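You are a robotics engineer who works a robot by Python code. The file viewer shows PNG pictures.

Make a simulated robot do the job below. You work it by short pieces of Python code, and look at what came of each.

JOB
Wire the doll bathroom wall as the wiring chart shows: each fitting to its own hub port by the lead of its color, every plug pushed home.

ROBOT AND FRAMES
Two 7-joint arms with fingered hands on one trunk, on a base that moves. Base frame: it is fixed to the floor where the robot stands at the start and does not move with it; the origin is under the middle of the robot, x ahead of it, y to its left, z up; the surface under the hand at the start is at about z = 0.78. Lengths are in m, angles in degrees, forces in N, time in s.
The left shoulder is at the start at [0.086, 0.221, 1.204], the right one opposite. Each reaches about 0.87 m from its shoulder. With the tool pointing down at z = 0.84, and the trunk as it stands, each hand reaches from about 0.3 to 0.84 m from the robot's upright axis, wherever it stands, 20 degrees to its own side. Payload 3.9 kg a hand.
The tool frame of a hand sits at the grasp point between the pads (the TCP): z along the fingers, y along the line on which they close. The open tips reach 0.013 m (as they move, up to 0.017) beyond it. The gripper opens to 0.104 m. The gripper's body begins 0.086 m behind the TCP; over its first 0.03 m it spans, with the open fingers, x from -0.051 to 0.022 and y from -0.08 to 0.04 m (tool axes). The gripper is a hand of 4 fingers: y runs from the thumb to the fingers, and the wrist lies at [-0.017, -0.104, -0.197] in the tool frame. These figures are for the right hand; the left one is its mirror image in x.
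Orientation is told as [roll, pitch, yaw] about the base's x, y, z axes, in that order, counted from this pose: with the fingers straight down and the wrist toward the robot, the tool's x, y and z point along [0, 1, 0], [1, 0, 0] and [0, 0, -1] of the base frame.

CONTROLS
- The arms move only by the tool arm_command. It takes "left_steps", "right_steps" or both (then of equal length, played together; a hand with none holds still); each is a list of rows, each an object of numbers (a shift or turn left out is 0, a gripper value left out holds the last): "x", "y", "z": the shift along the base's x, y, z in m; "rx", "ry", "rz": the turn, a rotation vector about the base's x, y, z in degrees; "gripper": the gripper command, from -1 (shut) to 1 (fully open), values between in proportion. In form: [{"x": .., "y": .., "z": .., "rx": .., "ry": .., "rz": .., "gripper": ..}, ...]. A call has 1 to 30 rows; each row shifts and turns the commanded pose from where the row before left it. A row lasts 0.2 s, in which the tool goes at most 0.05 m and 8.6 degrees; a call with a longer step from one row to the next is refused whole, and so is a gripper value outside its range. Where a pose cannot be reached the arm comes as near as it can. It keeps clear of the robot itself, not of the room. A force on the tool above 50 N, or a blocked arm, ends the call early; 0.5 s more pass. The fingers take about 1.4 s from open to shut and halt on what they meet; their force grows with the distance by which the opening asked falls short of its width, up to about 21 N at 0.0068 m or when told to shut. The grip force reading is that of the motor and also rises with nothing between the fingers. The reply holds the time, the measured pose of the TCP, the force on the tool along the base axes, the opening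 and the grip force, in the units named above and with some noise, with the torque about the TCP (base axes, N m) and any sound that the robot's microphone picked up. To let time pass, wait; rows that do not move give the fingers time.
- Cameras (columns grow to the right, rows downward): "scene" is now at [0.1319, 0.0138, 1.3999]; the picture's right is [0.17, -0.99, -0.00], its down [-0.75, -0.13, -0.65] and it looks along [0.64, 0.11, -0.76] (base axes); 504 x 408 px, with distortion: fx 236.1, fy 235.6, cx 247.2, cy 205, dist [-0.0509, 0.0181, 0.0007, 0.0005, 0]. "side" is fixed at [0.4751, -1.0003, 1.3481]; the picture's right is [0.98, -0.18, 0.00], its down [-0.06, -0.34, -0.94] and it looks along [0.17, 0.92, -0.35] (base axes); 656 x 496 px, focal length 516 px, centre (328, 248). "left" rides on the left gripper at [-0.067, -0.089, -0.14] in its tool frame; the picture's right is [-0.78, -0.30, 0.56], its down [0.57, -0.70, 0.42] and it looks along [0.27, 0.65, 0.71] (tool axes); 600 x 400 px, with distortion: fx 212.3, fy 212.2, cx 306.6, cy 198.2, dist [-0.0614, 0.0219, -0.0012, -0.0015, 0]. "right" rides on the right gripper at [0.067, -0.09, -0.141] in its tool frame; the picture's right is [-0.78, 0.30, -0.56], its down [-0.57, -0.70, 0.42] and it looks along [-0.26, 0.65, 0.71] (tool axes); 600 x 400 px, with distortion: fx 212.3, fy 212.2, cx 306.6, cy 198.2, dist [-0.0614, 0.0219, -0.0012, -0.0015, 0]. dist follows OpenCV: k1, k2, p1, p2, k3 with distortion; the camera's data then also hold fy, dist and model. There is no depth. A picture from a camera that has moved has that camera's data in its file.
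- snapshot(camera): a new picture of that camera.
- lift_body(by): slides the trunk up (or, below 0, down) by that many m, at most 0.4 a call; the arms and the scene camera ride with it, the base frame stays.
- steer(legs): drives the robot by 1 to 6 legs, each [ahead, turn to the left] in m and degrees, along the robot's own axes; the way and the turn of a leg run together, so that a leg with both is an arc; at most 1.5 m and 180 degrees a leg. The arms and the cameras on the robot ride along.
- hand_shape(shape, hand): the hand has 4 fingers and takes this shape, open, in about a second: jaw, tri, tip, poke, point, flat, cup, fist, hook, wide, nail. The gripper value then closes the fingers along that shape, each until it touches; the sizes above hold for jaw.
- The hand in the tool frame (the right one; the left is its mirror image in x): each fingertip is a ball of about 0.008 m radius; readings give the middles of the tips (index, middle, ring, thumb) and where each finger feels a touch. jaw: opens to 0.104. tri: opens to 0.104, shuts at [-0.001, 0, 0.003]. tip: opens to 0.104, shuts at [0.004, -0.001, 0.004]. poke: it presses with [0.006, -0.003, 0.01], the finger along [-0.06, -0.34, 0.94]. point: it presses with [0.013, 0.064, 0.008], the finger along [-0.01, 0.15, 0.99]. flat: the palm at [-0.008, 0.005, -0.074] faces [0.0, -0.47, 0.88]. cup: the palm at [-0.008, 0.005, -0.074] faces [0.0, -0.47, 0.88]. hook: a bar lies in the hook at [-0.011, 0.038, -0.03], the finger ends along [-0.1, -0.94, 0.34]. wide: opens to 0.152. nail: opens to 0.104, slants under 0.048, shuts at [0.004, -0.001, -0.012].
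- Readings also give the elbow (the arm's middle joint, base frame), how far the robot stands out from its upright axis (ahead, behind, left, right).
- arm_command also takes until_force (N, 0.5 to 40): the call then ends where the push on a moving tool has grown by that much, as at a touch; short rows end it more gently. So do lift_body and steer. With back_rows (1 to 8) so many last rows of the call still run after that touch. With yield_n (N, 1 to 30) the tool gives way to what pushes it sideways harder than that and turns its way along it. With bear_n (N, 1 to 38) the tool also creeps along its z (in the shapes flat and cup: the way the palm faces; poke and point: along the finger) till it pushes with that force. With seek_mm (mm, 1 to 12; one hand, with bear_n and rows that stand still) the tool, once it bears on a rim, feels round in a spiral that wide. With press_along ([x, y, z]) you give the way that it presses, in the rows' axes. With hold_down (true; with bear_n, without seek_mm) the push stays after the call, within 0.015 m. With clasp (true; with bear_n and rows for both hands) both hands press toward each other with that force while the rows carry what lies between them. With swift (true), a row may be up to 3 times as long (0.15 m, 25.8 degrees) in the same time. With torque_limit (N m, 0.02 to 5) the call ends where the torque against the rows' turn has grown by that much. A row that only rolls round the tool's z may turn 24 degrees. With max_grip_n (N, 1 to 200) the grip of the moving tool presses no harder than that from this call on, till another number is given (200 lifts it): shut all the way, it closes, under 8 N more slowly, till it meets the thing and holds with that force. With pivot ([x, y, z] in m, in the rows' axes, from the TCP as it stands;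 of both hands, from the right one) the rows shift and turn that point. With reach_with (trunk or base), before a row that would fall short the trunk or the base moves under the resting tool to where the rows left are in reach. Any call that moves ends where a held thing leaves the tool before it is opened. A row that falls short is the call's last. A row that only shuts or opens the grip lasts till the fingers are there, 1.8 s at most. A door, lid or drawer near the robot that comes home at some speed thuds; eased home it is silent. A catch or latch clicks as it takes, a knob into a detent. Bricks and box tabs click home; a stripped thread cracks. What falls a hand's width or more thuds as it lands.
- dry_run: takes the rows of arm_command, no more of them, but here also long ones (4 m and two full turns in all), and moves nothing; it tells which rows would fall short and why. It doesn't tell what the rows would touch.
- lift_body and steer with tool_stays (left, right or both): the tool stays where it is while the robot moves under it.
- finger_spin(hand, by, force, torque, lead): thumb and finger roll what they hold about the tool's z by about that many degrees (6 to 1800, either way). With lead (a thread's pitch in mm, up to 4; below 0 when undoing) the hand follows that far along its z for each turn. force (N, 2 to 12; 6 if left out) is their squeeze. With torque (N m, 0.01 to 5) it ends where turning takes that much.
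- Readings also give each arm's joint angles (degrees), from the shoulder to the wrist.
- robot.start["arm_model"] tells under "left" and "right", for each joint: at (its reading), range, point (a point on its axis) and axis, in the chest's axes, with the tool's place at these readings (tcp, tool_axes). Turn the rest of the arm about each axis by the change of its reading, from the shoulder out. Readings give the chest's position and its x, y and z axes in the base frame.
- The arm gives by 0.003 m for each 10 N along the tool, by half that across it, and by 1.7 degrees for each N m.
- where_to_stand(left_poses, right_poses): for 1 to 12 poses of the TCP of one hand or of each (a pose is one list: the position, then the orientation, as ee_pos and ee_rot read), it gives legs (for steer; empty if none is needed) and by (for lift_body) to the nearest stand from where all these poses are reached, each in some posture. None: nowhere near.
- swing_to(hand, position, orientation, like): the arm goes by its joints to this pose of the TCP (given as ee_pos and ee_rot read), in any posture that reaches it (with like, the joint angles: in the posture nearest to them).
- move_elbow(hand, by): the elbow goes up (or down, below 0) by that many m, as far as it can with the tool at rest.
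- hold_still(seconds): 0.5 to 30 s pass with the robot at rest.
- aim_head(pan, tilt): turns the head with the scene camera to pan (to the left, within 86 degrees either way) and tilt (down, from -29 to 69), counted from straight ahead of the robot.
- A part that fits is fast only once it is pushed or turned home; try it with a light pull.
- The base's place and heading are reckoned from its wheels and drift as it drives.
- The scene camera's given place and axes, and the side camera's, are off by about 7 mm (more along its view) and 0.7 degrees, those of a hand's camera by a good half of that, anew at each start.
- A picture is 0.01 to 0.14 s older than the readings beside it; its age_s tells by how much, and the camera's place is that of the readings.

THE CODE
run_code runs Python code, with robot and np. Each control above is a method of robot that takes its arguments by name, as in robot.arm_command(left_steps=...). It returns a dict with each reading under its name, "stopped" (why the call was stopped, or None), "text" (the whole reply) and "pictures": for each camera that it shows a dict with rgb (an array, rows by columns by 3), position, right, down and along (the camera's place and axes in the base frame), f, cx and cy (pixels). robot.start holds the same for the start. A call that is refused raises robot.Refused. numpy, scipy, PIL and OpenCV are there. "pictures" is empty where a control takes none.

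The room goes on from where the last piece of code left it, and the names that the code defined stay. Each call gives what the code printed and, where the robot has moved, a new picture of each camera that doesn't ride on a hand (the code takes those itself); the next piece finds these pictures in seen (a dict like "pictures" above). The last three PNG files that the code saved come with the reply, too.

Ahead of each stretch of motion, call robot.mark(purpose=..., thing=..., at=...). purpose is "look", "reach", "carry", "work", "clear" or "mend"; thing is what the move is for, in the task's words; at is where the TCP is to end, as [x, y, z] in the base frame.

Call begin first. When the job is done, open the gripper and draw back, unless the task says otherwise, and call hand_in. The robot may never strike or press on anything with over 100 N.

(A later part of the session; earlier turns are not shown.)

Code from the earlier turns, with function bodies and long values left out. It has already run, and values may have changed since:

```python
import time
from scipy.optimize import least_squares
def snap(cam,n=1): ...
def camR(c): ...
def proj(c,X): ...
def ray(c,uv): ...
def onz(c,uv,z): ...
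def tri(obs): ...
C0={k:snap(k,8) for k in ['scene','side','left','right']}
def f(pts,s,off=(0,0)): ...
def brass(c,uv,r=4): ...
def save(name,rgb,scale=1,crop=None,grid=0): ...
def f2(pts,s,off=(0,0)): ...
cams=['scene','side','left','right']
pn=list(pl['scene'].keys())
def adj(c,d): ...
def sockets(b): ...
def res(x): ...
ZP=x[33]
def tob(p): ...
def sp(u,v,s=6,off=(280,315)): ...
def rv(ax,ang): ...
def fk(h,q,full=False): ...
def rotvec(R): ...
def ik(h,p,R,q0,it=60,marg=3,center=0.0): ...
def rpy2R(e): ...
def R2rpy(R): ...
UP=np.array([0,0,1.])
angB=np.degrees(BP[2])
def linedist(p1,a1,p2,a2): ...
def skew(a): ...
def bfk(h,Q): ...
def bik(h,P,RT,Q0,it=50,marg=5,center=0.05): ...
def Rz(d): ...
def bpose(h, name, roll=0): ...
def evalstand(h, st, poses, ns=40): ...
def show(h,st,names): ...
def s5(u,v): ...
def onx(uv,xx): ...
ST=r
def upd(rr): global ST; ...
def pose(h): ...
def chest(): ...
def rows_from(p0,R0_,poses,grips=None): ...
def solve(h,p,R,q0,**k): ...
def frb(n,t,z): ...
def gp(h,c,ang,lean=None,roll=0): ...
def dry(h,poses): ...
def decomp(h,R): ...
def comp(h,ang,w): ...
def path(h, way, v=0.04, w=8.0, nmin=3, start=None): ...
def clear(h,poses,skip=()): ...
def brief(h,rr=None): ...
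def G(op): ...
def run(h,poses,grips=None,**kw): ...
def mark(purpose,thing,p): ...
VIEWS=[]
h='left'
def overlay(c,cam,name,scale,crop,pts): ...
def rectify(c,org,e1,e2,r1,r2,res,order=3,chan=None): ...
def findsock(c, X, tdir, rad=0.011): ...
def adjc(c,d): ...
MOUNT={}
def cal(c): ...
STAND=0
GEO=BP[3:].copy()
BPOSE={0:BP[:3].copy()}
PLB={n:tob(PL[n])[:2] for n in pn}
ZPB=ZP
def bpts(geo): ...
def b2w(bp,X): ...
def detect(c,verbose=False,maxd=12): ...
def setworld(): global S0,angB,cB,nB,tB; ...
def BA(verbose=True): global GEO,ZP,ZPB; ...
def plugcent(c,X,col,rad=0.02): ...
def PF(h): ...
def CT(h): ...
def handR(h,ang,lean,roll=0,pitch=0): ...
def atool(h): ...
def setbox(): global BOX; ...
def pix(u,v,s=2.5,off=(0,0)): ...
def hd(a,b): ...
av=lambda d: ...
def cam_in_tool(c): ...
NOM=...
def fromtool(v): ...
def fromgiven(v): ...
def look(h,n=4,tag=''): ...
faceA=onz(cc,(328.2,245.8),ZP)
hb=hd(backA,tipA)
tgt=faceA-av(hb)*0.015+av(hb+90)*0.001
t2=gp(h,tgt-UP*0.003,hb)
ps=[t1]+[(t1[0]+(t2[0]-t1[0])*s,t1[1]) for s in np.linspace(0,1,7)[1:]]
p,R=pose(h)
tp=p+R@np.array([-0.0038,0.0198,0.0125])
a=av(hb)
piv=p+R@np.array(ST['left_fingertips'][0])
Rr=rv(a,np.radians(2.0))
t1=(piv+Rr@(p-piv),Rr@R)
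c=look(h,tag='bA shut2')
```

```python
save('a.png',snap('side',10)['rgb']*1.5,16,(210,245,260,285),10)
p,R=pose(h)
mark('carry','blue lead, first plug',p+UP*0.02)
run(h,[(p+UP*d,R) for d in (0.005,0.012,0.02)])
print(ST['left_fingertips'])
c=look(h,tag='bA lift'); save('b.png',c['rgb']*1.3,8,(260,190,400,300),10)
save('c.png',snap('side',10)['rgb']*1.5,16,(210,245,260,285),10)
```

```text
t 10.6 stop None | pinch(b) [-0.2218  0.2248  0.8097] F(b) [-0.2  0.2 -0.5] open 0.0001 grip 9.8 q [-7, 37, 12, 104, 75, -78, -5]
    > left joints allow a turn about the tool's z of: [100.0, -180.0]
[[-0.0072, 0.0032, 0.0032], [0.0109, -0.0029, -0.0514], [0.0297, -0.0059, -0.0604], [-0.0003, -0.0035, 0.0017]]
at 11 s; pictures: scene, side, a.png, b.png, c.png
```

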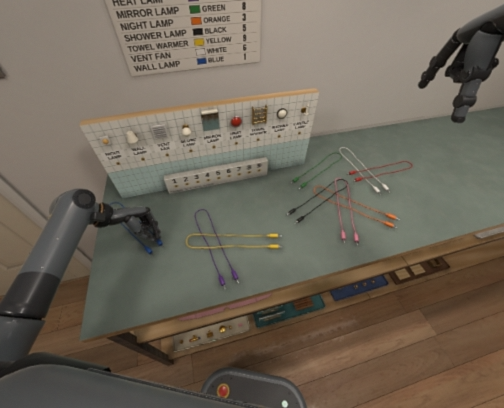

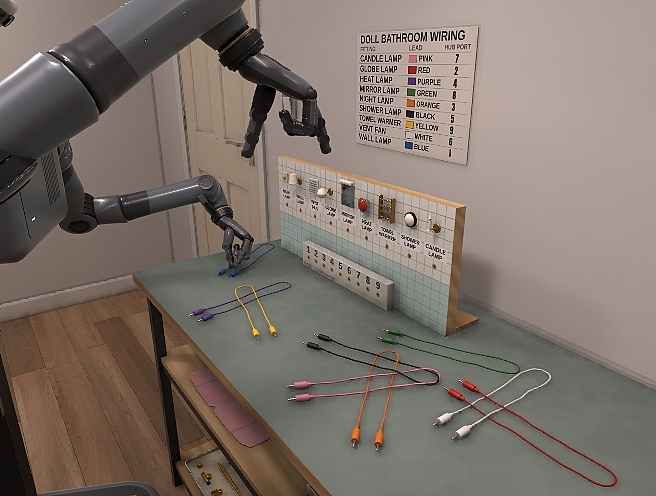

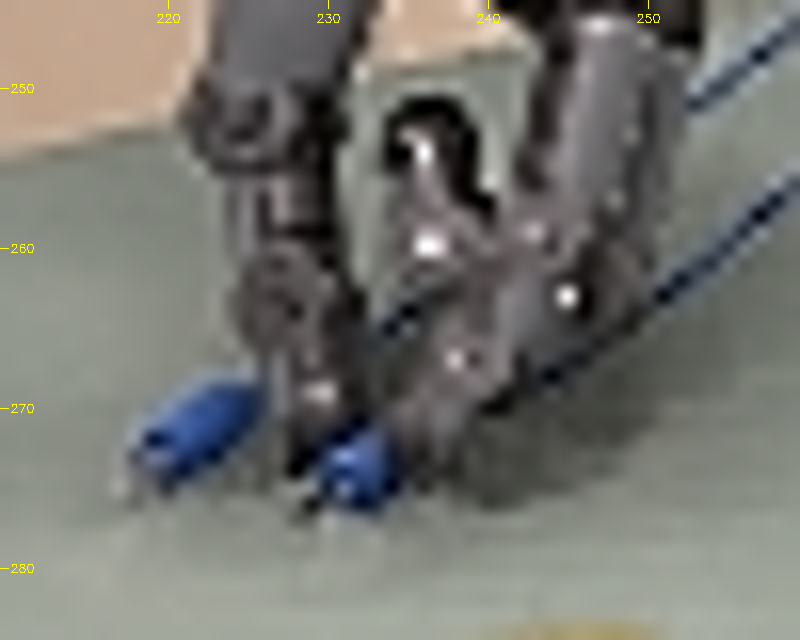

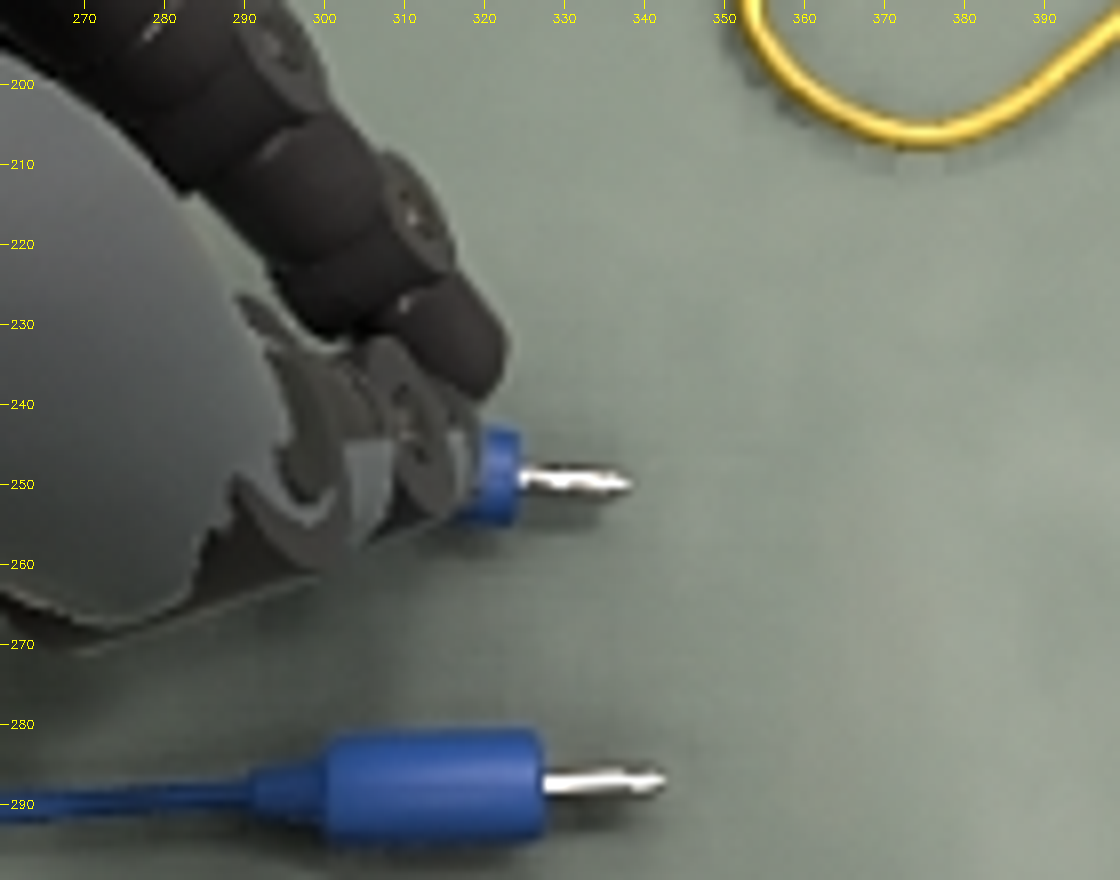

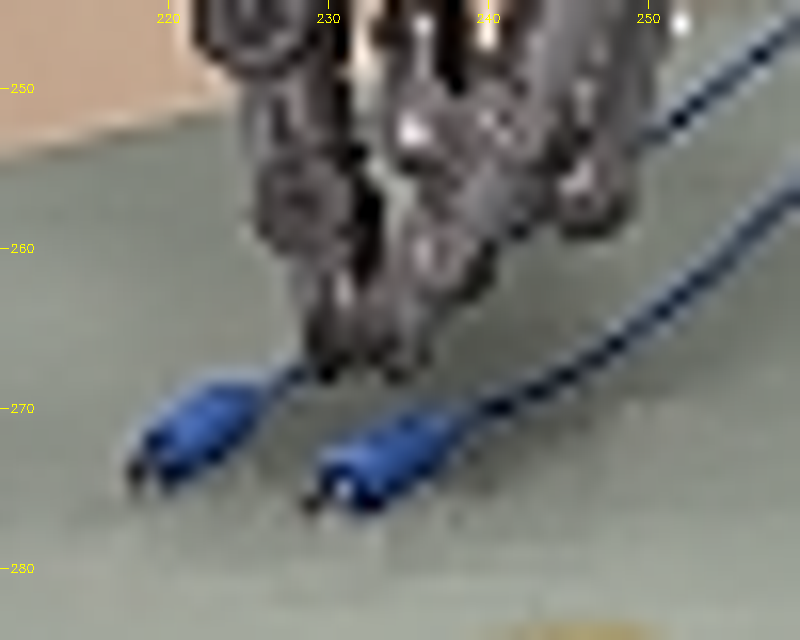

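```python
p,R=pose(h)
mark('mend','blue lead, first plug',p)
upd(robot.hand_shape(shape='nail',hand='left'))
print(ST['left_fingertips'],ST['left_opening'])
upd(robot.arm_command(left_steps=[dict(gripper=G(0.022))])); brief(h); print(ST['left_fingertips'])
c=look(h,tag='nail'); save('b.png',c['rgb']*1.3,8,(260,180,400,300),10)
save('c.png',snap('side',10)['rgb']*1.5,16,(210,235,260,285),10)
save('a.png',snap('scene',10)['rgb']*1.5,16,(115,205,175,260),10)
```

```text
[[-0.0116, 0.0545, 0.003], [0.0098, -0.0032, -0.0466], [0.0302, -0.0068, -0.0542], [-0.0001, -0.0541, 0.003]] 0.0953
t 13.8 stop None | pinch(b) [-0.2217  0.2249  0.8095] F(b) [0.1 0.4 0.5] open 0.023 grip 0.1 q [-7, 37, 12, 104, 75, -78, -5]
    > left_mean force: [-0.18, 0.19, -0.06]
    > right_mean force: [-0.04, 0.01, 0.09]
    > left joints allow a turn about the tool's z of: [100.0, -180.0]
[[-0.0084, 0.0165, -0.0122], [0.0098, -0.0032, -0.0466], [0.0302, -0.0068, -0.0542], [-0.0013, -0.0202, -0.013]]
at 14 s; pictures: scene, side, b.png, c.png, a.png
```

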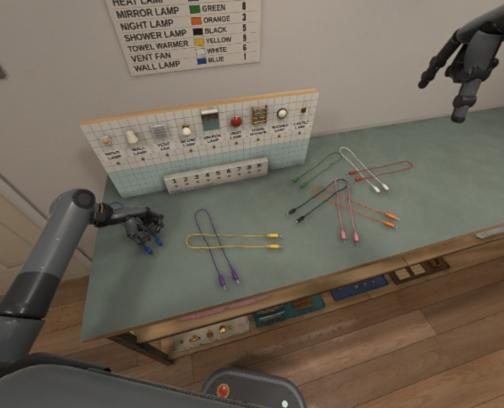

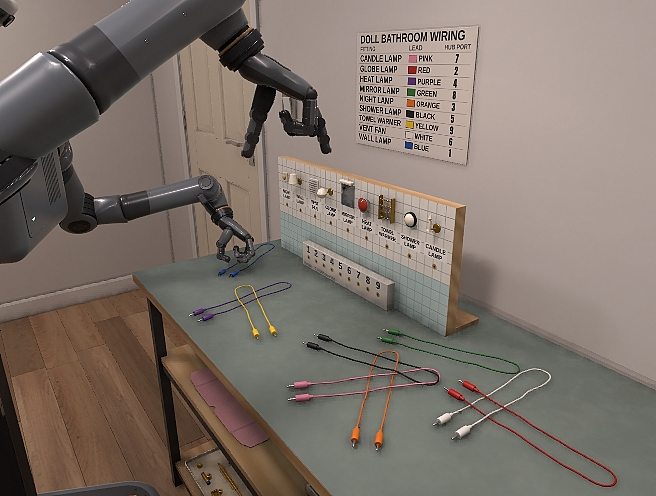

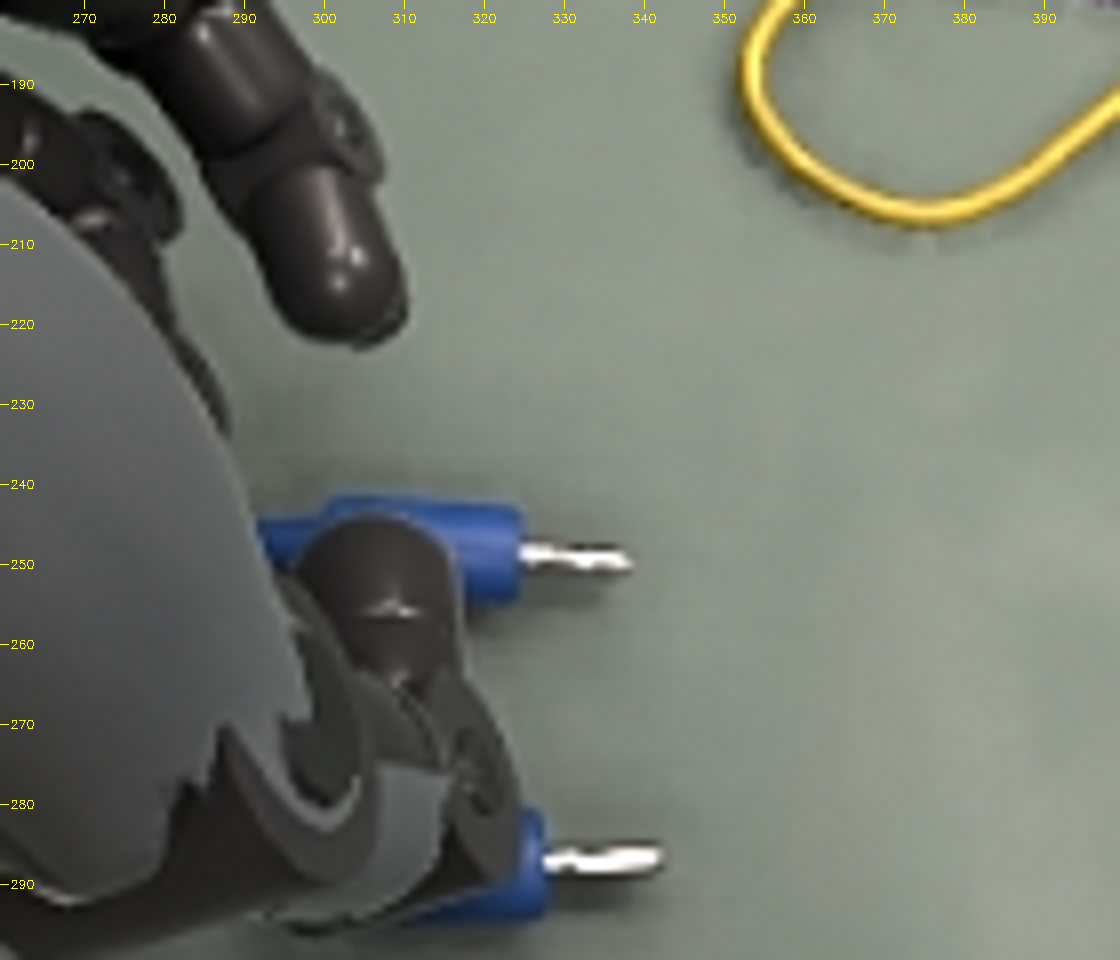

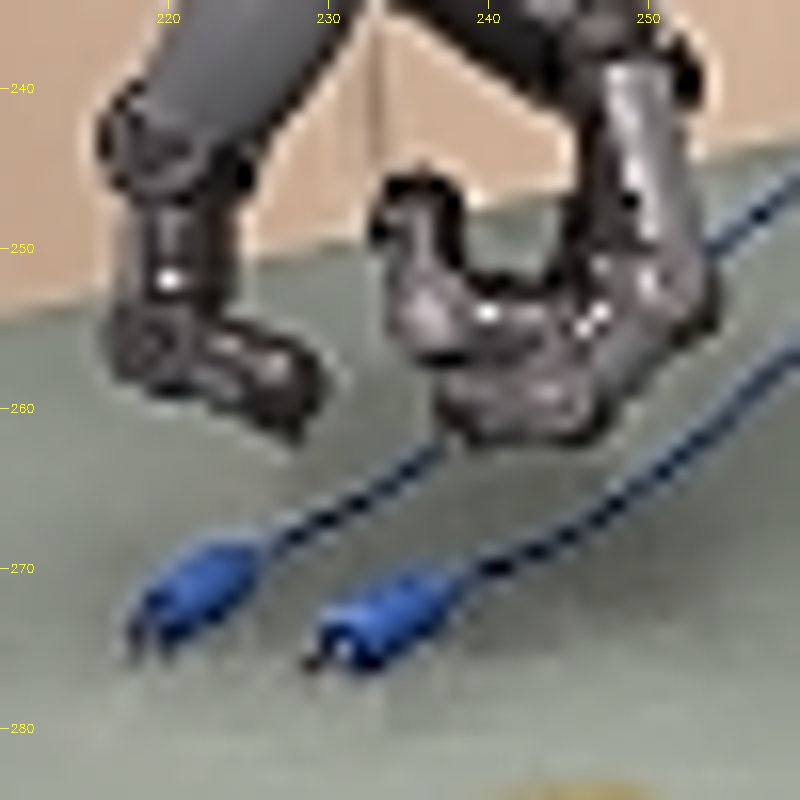

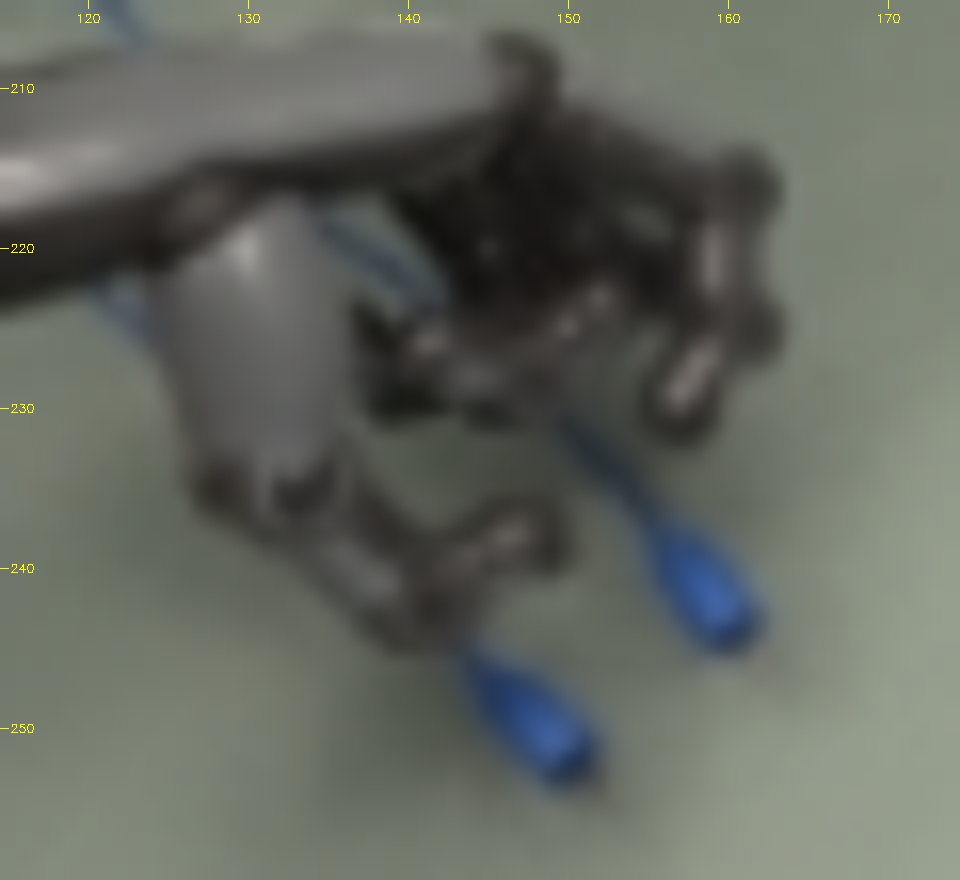

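```python
TOOLOBS=[('left',np.array([-0.0084,0.0165,-0.0122]),np.array([302.5,214.3]),1.3),('left',np.array([-0.0013,-0.0202,-0.013]),np.array([306.5,253.5]),1.3)]
def toolcam(h,mount=None):
    o,Rc=NOM[h]; c=dict(C0[h]); c['position']=o; c['right'],c['down'],c['along']=Rc[:,0],Rc[:,1],Rc[:,2]
    return adjc(c,MOUNT[h] if mount is None else mount)
def BA(verbose=True,last=8):
    global GEO,ZPB,ZP
    views=[C0[k] for k in cams]+[v for v in VIEWS if v.get('obs')]
    sts=sorted(BPOSE); nv=len(views)
    x0=np.r_[np.concatenate([MOUNT[k] for k in cams]),GEO,ZPB,np.concatenate([PLB[n] for n in pn]),np.concatenate([BPOSE[s] for s in sts])]
    o=31+2*len(pn)
    def rs(x,detail=False):
        S=bpts(x[24:30]); r=[np.array([(x[30]-0.786)/0.0005])]; det=[]
        for i,n in enumerate(pn): S[n]=np.r_[x[31+2*i:33+2*i],x[30]]
        for j,k in enumerate(cams):
            d=x[6*j:6*j+6]; s=1 if j<2 else 0.6; r.append(d[:3]/(np.array([0.005,0.005,0.012])*s)); r.append(d[3:]/np.radians(0.5*s))
        for hh,X,uv,sg in TOOLOBS:
            j=cams.index(hh); r.append((proj(toolcam(hh,x[6*j:6*j+6]),X)[0]-uv)/sg)
        for v in views:
            j=cams.index(v['hand']); c=adjc(v,x[6*j:6*j+6]); bp=x[o+3*sts.index(v['stand']):][:3]
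            ns=list(v['obs']); X=np.array([S[n] for n in ns])@Rz(np.degrees(bp[2])).T+[bp[0],bp[1],0]
            e=proj(c,X)-np.array([v['obs'][n][0] for n in ns]); sg=np.array([v['obs'][n][1] for n in ns])
            ew=e/sg[:,None]
            if j>=2:
                # each view may sit a little off (0.5 mm, 0.05 deg): marginalise that
                Jv=np.array([(proj(adjc(c,np.eye(6)[i]*PS[i]),X)-proj(c,X)).ravel() for i in range(6)]).T/np.repeat(sg,2)[:,None] if 'Jv' not in v else v['Jv']
                v['Jv']=Jv; dv=-np.linalg.solve(Jv.T@Jv+np.eye(6),Jv.T@ew.ravel()); r.append(dv); ew=ew.ravel()+Jv@dv
            else: dv=np.zeros(6)
            r.append(ew.ravel()); det.append((v.get('tag',v['hand']),len(ns),float(np.sqrt((e**2).mean()).round(2)),float(np.sqrt((ew**2).mean()).round(2)),(camR(c)@(dv[:3]*PS[:3])*1e3).round(1).tolist()))
        return det if detail else np.concatenate(r)
    for v in views: v.pop('Jv',None)
    sol=least_squares(rs,x0,x_scale=0.001,loss='soft_l1',f_scale=2,max_nfev=15); x=sol.x
    sd=np.sqrt(np.diag(np.linalg.pinv(sol.jac.T@sol.jac)))
    for j,k in enumerate(cams): MOUNT[k]=x[6*j:6*j+6].copy()
    GEO=x[24:30].copy(); ZPB=ZP=x[30]
    for i,n in enumerate(pn): PLB[n]=x[31+2*i:33+2*i].copy()
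    for i,s in enumerate(sts): BPOSE[s]=x[o+3*i:o+3*i+3].copy()
    setworld()
    if verbose:
        for j,k in enumerate(cams): print(k,(MOUNT[k][:3]*1e3).round(2),np.degrees(MOUNT[k][3:]).round(2),'sd',(sd[6*j:6*j+3]*1e3).round(2))
        print('geo',(GEO*1e3).round(2).tolist(),'zp',round(ZPB*1e3,2),'sd',(sd[24:31]*1e3).round(2)); print('board',BPOSE[STAND][:2].round(4),round(angB,3),(sd[-3:]*1e3).round(2))
        for d in rs(x,True)[-last:]: print(d)
PS=np.array([0.0005]*3+[np.radians(0.05)]*3)
for v in VIEWS[2:]:
    if v['tag'] in ('bA down','nail'): detect(v)
t=time.time(); BA(); print(time.time()-t)
for hh,X,uv,sg in TOOLOBS: print(proj(toolcam(hh),X)[0]-uv)
p,R=pose(h)
sdc=cal(C0['side']); scc=cal(C0['scene'])
KN={}
for nm,a,b in [('ttip',(283,385),(525,540)),('itip',(480,405),(680,400)),('tIP',(150,345),(430,610)),('iDIP',(570,405),(745,328)),('iPIP',(665,280),(745,185)),('tMCP',(165,150),(260,490))]:
    KN[nm]=R.T@(tri([(sdc,pix(*a,16,(210,235))),(scc,pix(*b,16,(115,205)))])-p); print(nm,KN[nm].round(4))
```

```text
scene [3.17 5.32 2.85] [ 0.   -0.22  0.44] sd [1.97 2.44 1.6 ]
side [ -0.42  -0.83 -10.63] [-0.03 -0.01  0.28] sd [2.95 1.65 2.74]
left [ -0.59   2.41 -11.07] [ 0.72 -0.06  0.03] sd [0.72 0.65 0.89]
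right [ 2.79  3.56 -0.94] [ 0.2   0.11 -0.36] sd [1.61 1.99 1.46]
geo [929.43, 76.2, 23.7, -0.19, 811.18, 38.17] zp 785.89 sd [0.68 0.15 0.22 0.15 0.61 0.08 0.46]
board [0.7549 0.2315] 24.686 [1.01 0.86 2.05]
('scene', 36, 0.18, 0.47, [0.0, 0.0, 0.0])
('side', 36, 0.19, 0.45, [0.0, 0.0, 0.0])
('left', 27, 0.33, 0.72, [0.0, 0.4, -0.1])
('right', 26, 0.26, 0.66, [-0.1, -0.1, 0.0])
('bA pre', 24, 0.49, 0.53, [-0.5, 1.0, -0.2])
('bA pre2', 25, 0.4, 0.49, [-0.3, -0.5, -0.2])
('bA down', 9, 0.54, 0.36, [0.8, 0.2, 0.1])
('nail', 11, 0.8, 0.27, [0.0, -1.1, 0.4])
2.9378952980041504
[-1.23871661 -0.22663341]
[0.39519685 0.43685847]
ttip [-0.0022 -0.0192 -0.0124]
itip [-0.0093  0.0169 -0.0123]
tIP [-0.0056 -0.0421 -0.0164]
iDIP [-0.0134  0.0335 -0.0141]
iPIP [-0.0218  0.0476 -0.0363]
tMCP [-0.0008 -0.0474 -0.0516]
at 14 s; pictures: none, as the robot has not moved
```

```python
LEAN=23; SKEW=8
def PF(h):
    s=1 if h=='right' else -1
    return Rz(-s*SKEW)
def CT(h): return np.array([0.0045 if h=='right' else -0.0045,-0.001,-0.0123])
print(PF('left')[:,1])
HS=[('idx',(0.008,0.016,-0.0122),.008),('thb',(0.001,-0.018,-0.0125),.008),('iDIP',(0.009,0.033,-0.015),.008),('tIP',(0.0,-0.041,-0.018),.009),('iPIP',(0.011,0.047,-0.036),.010),('rPIP',(-0.036,0.033,-0.033),.009),('rDIP',(-0.033,0.005,-0.034),.009),('mDIP',(-0.011,0.008,-0.028),.009),('mPIP',(-0.011,0.034,-0.033),.009),
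    ('iMCP',(0.012,0.032,-0.08),.013),('iprox',(0.011,0.04,-0.058),.010),('rMCP',(-0.037,0.032,-0.08),.014),('tMCP',(0,-0.046,-0.05),.013),('tbase',(0.0,-0.028,-0.09),.02),('palm',(0.008,0.0,-0.095),.014),('flange',(-0.017,-0.06,-0.14),.038),('wrist',(-0.017,-0.104,-0.197),.06),
    ('cam',(0.0686,-0.094,-0.145),.013),('cam2',(0.072,-0.103,-0.155),.013)]
c=VIEWS[-1]; cc=cal(c)
tipA=onz(cc,(338.7,249.8),0.786); faceA=onz(cc,(324.7,248.6),0.786); backA=onz(cc,(300.3,247.0),0.786)
tipB=onz(cc,(342.5,286.5),0.786); faceB=onz(cc,(327.6,287.2),0.786)
hb=hd(backA,tipA); print(hb,tipA,np.linalg.norm(faceA-backA),np.linalg.norm(faceA-faceB))
a=av(hb); side=av(hb-90)   # thumb side
cA=faceA-a*0.012; cBb=faceB-a*0.012; print((cBb-cA)@side,(cBb-cA)@a)
Rg=handR(h,hb,LEAN); thumbW=np.array([0,-0.040,0.003])
gap=(cA+cBb)/2; gap[2]=0.780+0.0096+0.0015
A=(gap+UP*0.016-Rg@thumbW,Rg); B=(gap-Rg@thumbW,Rg); Cp=(B[0]+side*0.027,Rg)
tgt=faceA-a*0.016; tgt[2]=0.7896
D=gp(h,tgt+UP*0.016,hb)
print('index z at B',(B[0]+Rg@np.array([-0.011,0.04,0.003]))[2], 'C->D',(D[0]-Cp[0]).round(4))
mark('mend','second blue plug, nudged aside',Cp[0])
ps=path(h,[A],v=0.02,w=5); run(h,ps,[G(0.066)]+[None]*(len(ps)-1)); print(ST['left_fingertips'])
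c=look(h,tag='wide'); save('b.png',c['rgb']*1.3,6,(240,160,400,330),10)
```

```text
[-0.1391731   0.99026807  0.        ]
-127.35130465379576 [0.44011003 0.32228539 0.786     ] 0.023945064525368955 0.03642992285072633
0.03622936832450875 0.0038173485191890758
index z at B 0.791005873136591 C->D [ 0.0041 -0.0043  0.0008]
t 15.4 stop None | pinch(b) [-0.211   0.2089  0.821 ] F(b) [0.5 0.8 0.2] open 0.0659 grip 0.1 q [-2, 40, 5, 103, 73, -78, -18]
    > left joints allow a turn about the tool's z of: [160.0, -170.0]
[[-0.0102, 0.0392, -0.0001], [0.0098, -0.0032, -0.0466], [0.0302, -0.0068, -0.0542], [0.0001, -0.0425, -0.0011]]
at 15 s; pictures: scene, side, b.png
```

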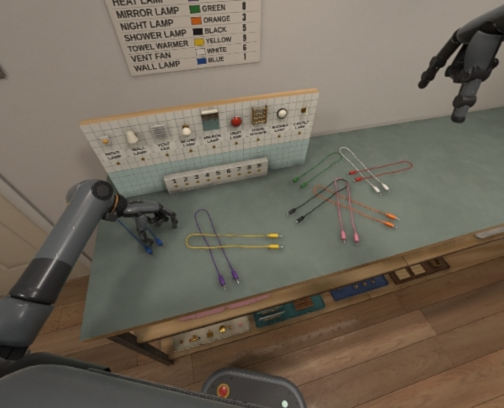

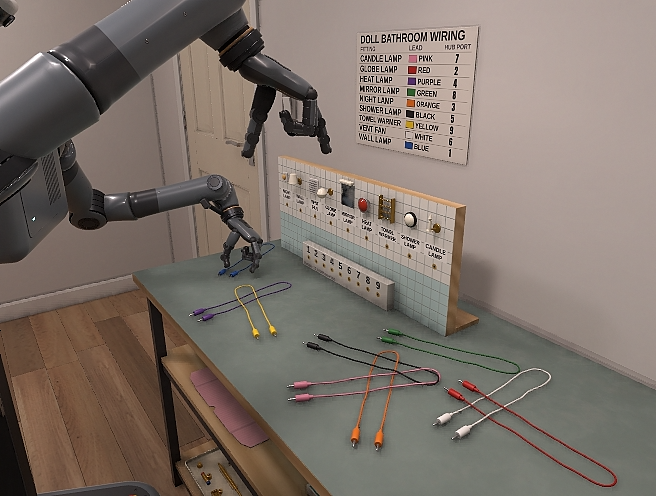

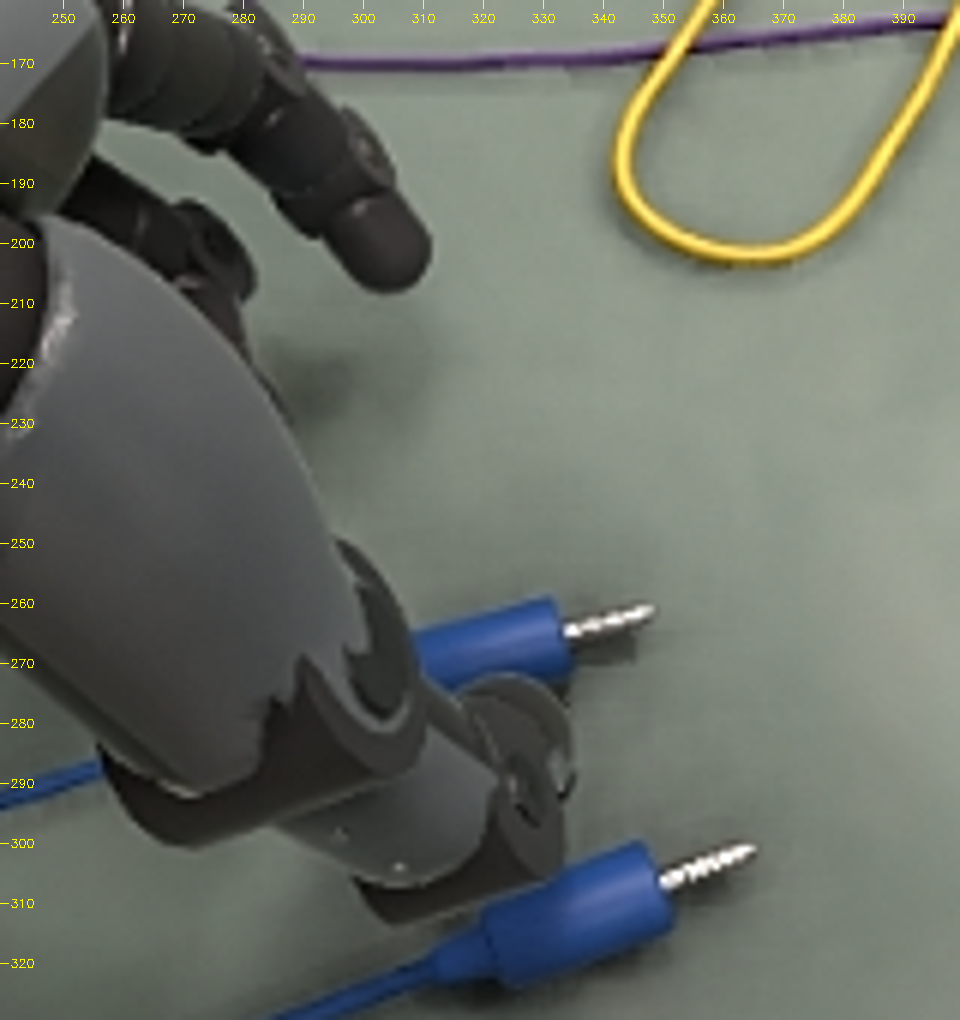

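```python
thumbW=np.array([0,-0.0425,-0.001]); gap[2]=0.7896+0.004
B=(gap-Rg@thumbW,Rg); Cp=(B[0]+side*0.016,Rg)
print((D[0]-Cp[0]).round(4))
p,R=pose(h)
ps=[(p+(B[0]-p)*0.6,Rg),B,(B[0]+side*0.006,Rg),(B[0]+side*0.012,Rg),Cp]
run(h,ps,[None,None,G(0.076),G(0.086),G(0.09)])
print(ST['left_fingertips'])
mark('reach','blue lead, first plug',D[0]-UP*0.016)
p,R=pose(h)
run(h,[(p+(D[0]-p)*s+UP*0.003,Rg) for s in (0.3,0.6,0.85,1,1)],[G(0.021)]*5)
print(ST['left_fingertips'])
c=look(h,tag='narrow'); save('b.png',c['rgb']*1.3,6,(240,170,400,340),10)
```

```text
[-0.0059  0.0048  0.0021]
t 16.8 stop None | pinch(b) [-0.2202  0.2211  0.8038] F(b) [-0.8 -0.2 -0.2] open 0.0925 grip 0.0 q [-4, 39, 6, 102, 73, -77, -21]
    > left joints allow a turn about the tool's z of: [150.0, -110.0]
[[-0.0115, 0.0553, 0.004], [0.0098, -0.0032, -0.0466], [0.0302, -0.0068, -0.0542], [-0.0007, -0.053, 0.003]]
t 18.4 stop None | pinch(b) [-0.2206  0.2261  0.8067] F(b) [-0.2 -0.  -0.5] open 0.0272 grip 0.0 q [-5, 40, 7, 103, 74, -77, -21]
    > left joints allow a turn about the tool's z of: [160.0, -110.0]
[[-0.0094, 0.0184, -0.0119], [0.0098, -0.0032, -0.0466], [0.0302, -0.0068, -0.0542], [0.0, -0.0243, -0.0131]]
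at 18 s; pictures: scene, side, b.png
```

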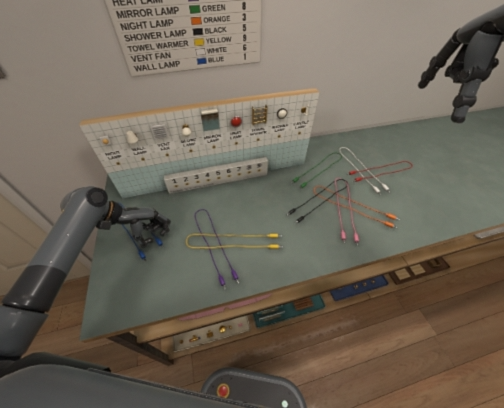

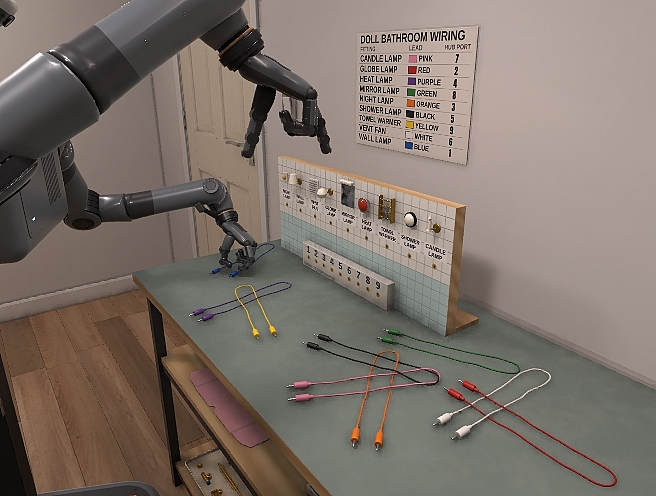

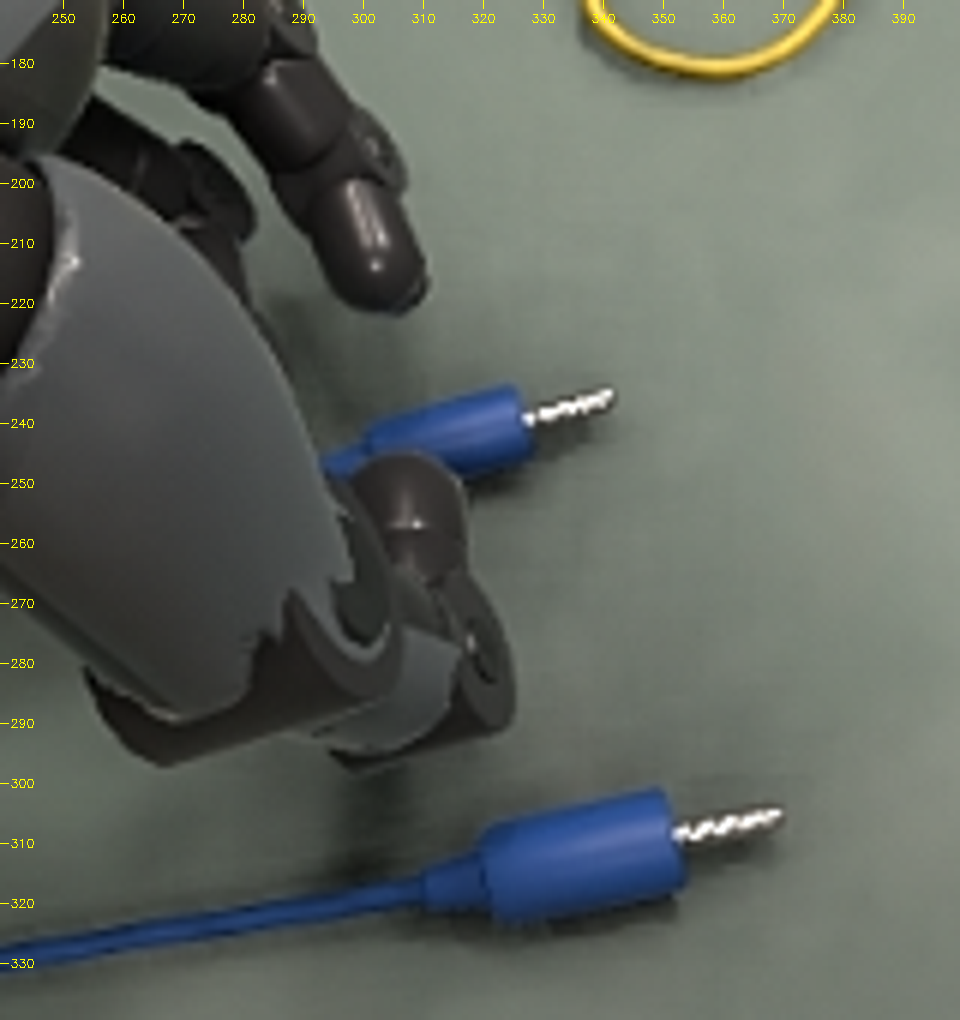

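```python
cc=cal(c)
tipA=onz(cc,(341.7,235.3),0.786); faceA=onz(cc,(326.7,239.4),0.786); backA=onz(cc,(301.8,245.6),0.786)
hb=hd(backA,tipA); a=av(hb); side=av(hb-90); print(hb,faceA,(onz(cc,(352,308.7),0.786)-faceA)@side)
tgt=faceA-a*0.016; tgt[2]=0.7896
t1=gp(h,tgt+UP*0.006,hb); t2=gp(h,tgt-UP*0.005,hb); print((t1[0]-pose(h)[0]).round(4))
ps=[t1]+[(t1[0]+(t2[0]-t1[0])*s,t1[1]) for s in np.linspace(0,1,6)[1:]]
run(h,ps,[G(0.021)]+[None]*5,until_force=3.0)
print(ST['left_fingertips'])
c=look(h,tag='nail down'); save('b.png',c['rgb']*1.3,8,(260,190,400,300),10)
save('c.png',snap('side',10)['rgb']*1.5,16,(205,245,260,285),10)
```

```text
-127.48734309292885 [0.44866848 0.33220339 0.786     ] 0.05952975041847018
[-0.0017  0.0001 -0.0111]
t 20.4 stop stopped in row 6 (left hand): the force on the tool changed by as much as was asked; the commanded pose now lies on the row's line, as far along as the tool got | pinch(b) [-0.2224  0.2279  0.7898] F(b) [-0.1  0.2  0.2] open 0.0212 grip 0.1 q [-5, 39, 6, 100, 73, -76, -23]
    > left_touch: [-, -, -, [0.0036, -0.013, -0.0052]]
    > left joints allow a turn about the tool's z of: [150.0, -110.0]
    > stopped in row 6 (left hand): the force on the tool changed by as much as was asked; the commanded pose now lies on the row's line, as far along as the tool got
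[[-0.0094, 0.0184, -0.0119], [0.0098, -0.0032, -0.0466], [0.0302, -0.0068, -0.0542], [-0.0009, -0.0195, -0.0125]]
at 21 s; pictures: scene, side, b.png, c.png
```

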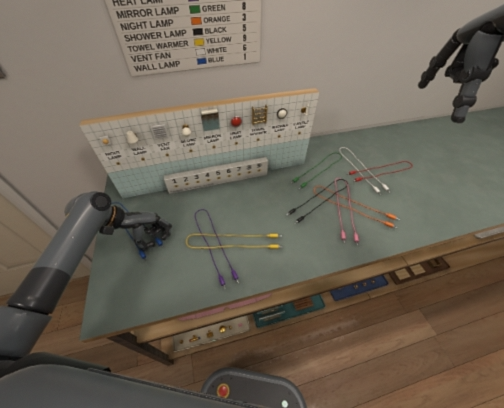

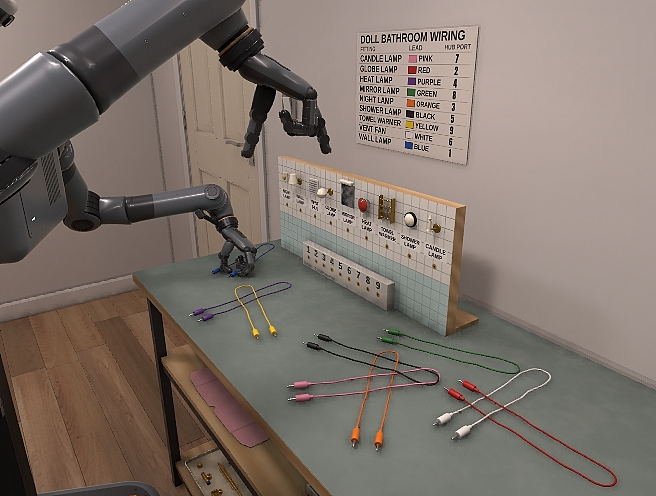

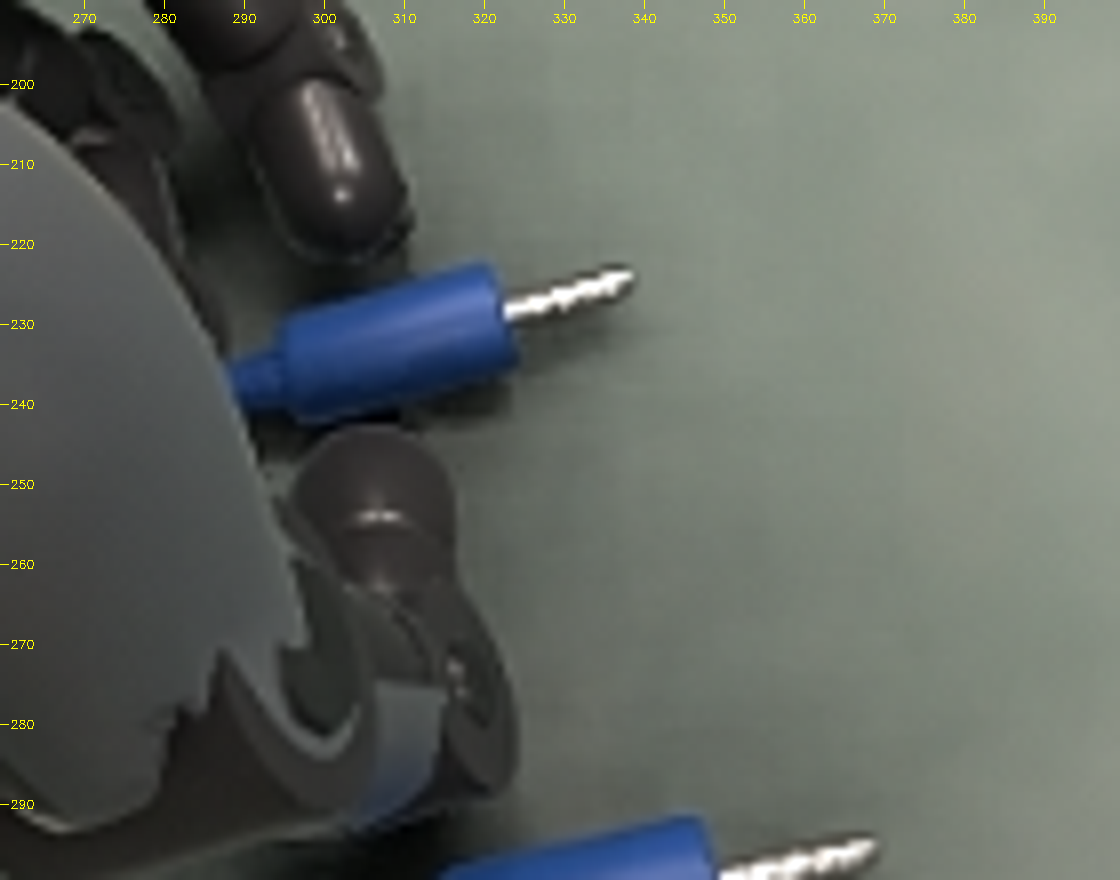

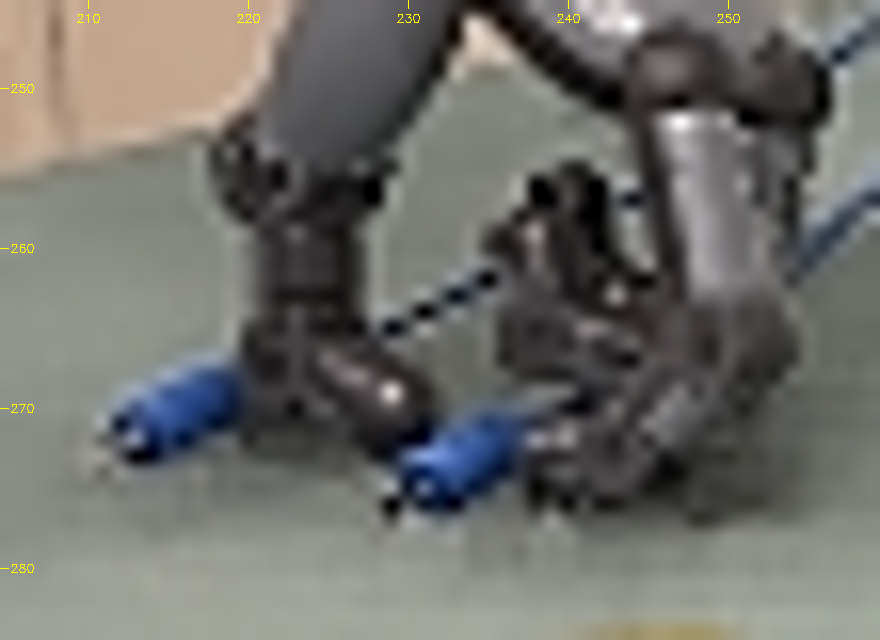

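```python
upd(robot.arm_command(left_steps=[{},{}],bear_n=3,press_along=[0,0,-1])); brief(h)
upd(robot.arm_command(left_steps=[dict(gripper=-1),{}],bear_n=3,press_along=[0,0,-1],max_grip_n=5)); brief(h); print(ST['left_fingertips'])
c=look(h,tag='nail shut'); save('b.png',c['rgb']*1.3,8,(260,190,400,300),10)
save('c.png',snap('side',10)['rgb']*1.5,16,(205,245,260,285),10)
```

```text
t 21.1 stop None | pinch(b) [-0.2223  0.228   0.7895] F(b) [-0.5  0.2  2.5] open 0.0212 grip 0.1 q [-5, 39, 6, 100, 73, -76, -23]
    > left_mean force: [-0.04, 0.25, 1.21]
    > left_touch: [-, -, -, [0.0045, -0.0121, -0.0049]]
    > right_mean force: [0.22, -0.07, -0.09]
    > left joints allow a turn about the tool's z of: [150.0, -110.0]
t 22.6 stop None | pinch(b) [-0.2238  0.2278  0.7893] F(b) [-0.6  1.6  2.4] open 0.0081 grip 4.6 q [-5, 39, 6, 100, 73, -76, -23]
    > left_mean force: [-0.19, -0.21, 1.68]
    > left_touch: [[-0.0066, 0.0026, -0.0107], -, -, [0.0009, -0.0078, -0.0092]]
    > right_mean force: [-0.29, 0.1, -0.15]
    > left joints allow a turn about the tool's z of: [150.0, -110.0]
[[-0.0077, 0.0078, -0.0121], [0.0111, -0.0037, -0.0508], [0.0296, -0.0073, -0.0586], [-0.0011, -0.0134, -0.0138]]
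at 23 s; pictures: scene, side, b.png, c.png
```

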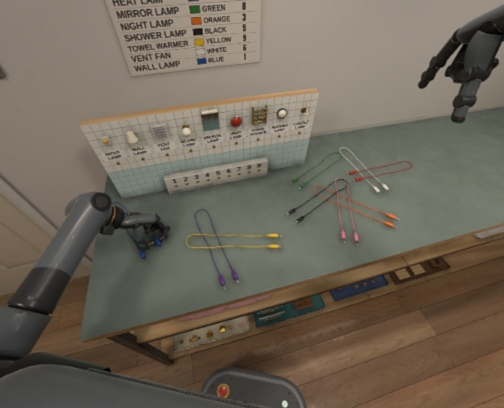

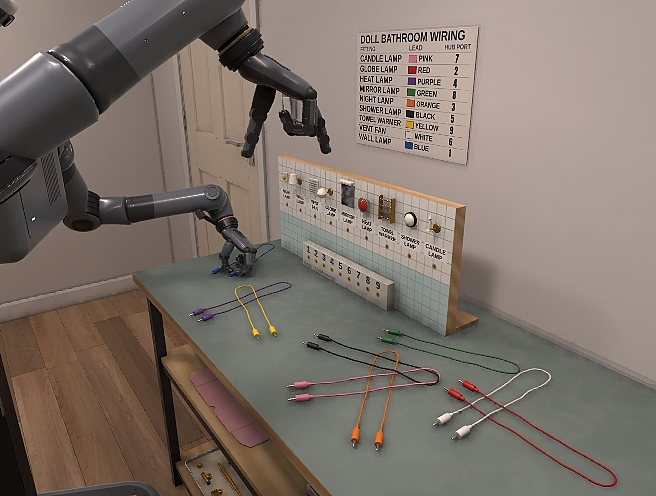

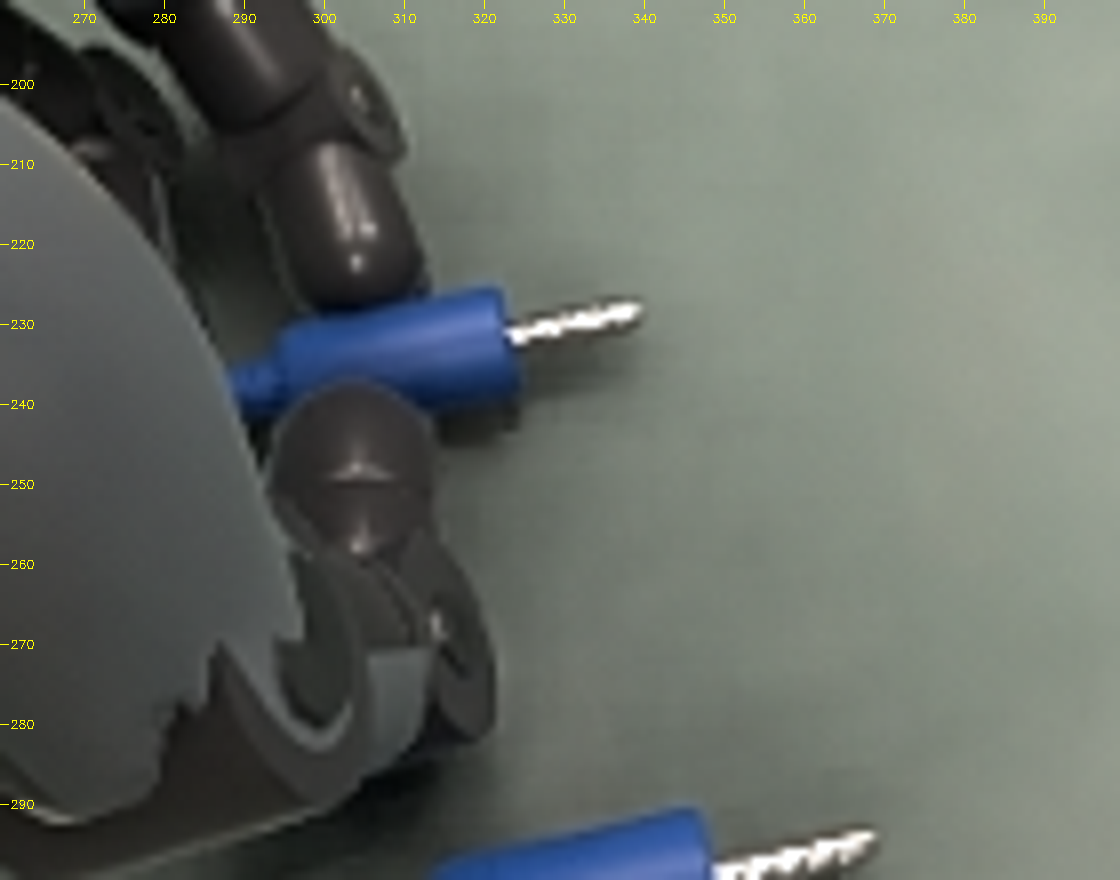

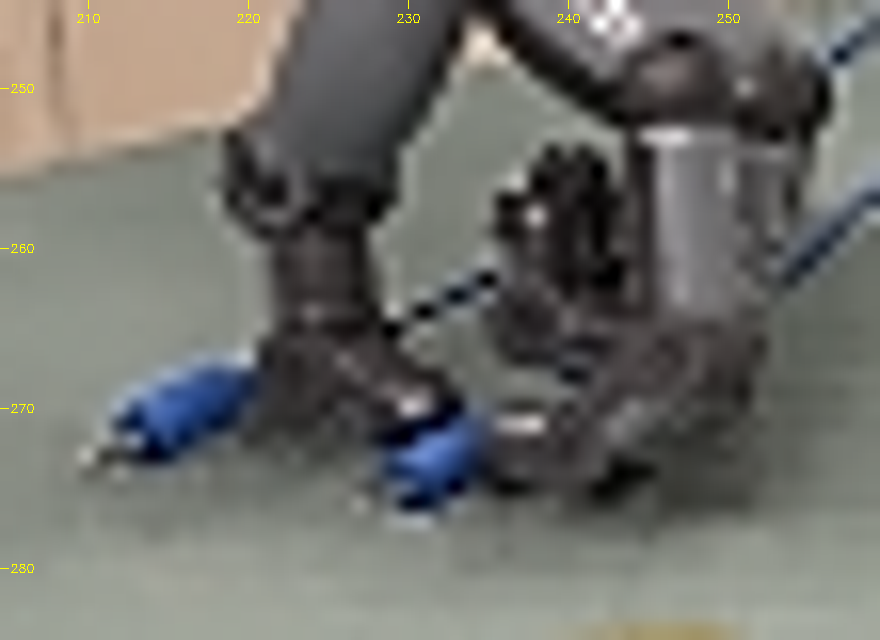

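```python
p,R=pose(h)
mark('carry','blue lead, first plug',p+UP*0.03)
run(h,[(p+UP*d,R) for d in (0.006,0.014,0.022,0.03)])
print(ST['left_fingertips'])
c=look(h,tag='nail lift'); save('b.png',c['rgb']*1.3,8,(260,190,400,300),10)
save('c.png',snap('side',10)['rgb']*1.5,16,(205,235,260,285),10)
save('a.png',snap('scene',10)['rgb']*1.5,16,(115,205,175,260),10)
```

```text
t 23.9 stop None | pinch(b) [-0.2217  0.2275  0.8177] F(b) [-0.7  0.1 -0.3] open 0.0065 grip 3.0 q [-5, 40, 8, 104, 74, -78, -20]
    > left_touch: [[-0.0065, 0.0034, -0.0111], -, -, [-0.0009, -0.0074, -0.0109]]
    > left joints allow a turn about the tool's z of: [160.0, -170.0]
[[-0.0077, 0.0078, -0.0121], [0.0105, -0.0034, -0.0523], [0.0295, -0.0063, -0.0602], [-0.0001, -0.0139, -0.0143]]
at 24 s; pictures: scene, side, b.png, c.png, a.png
```

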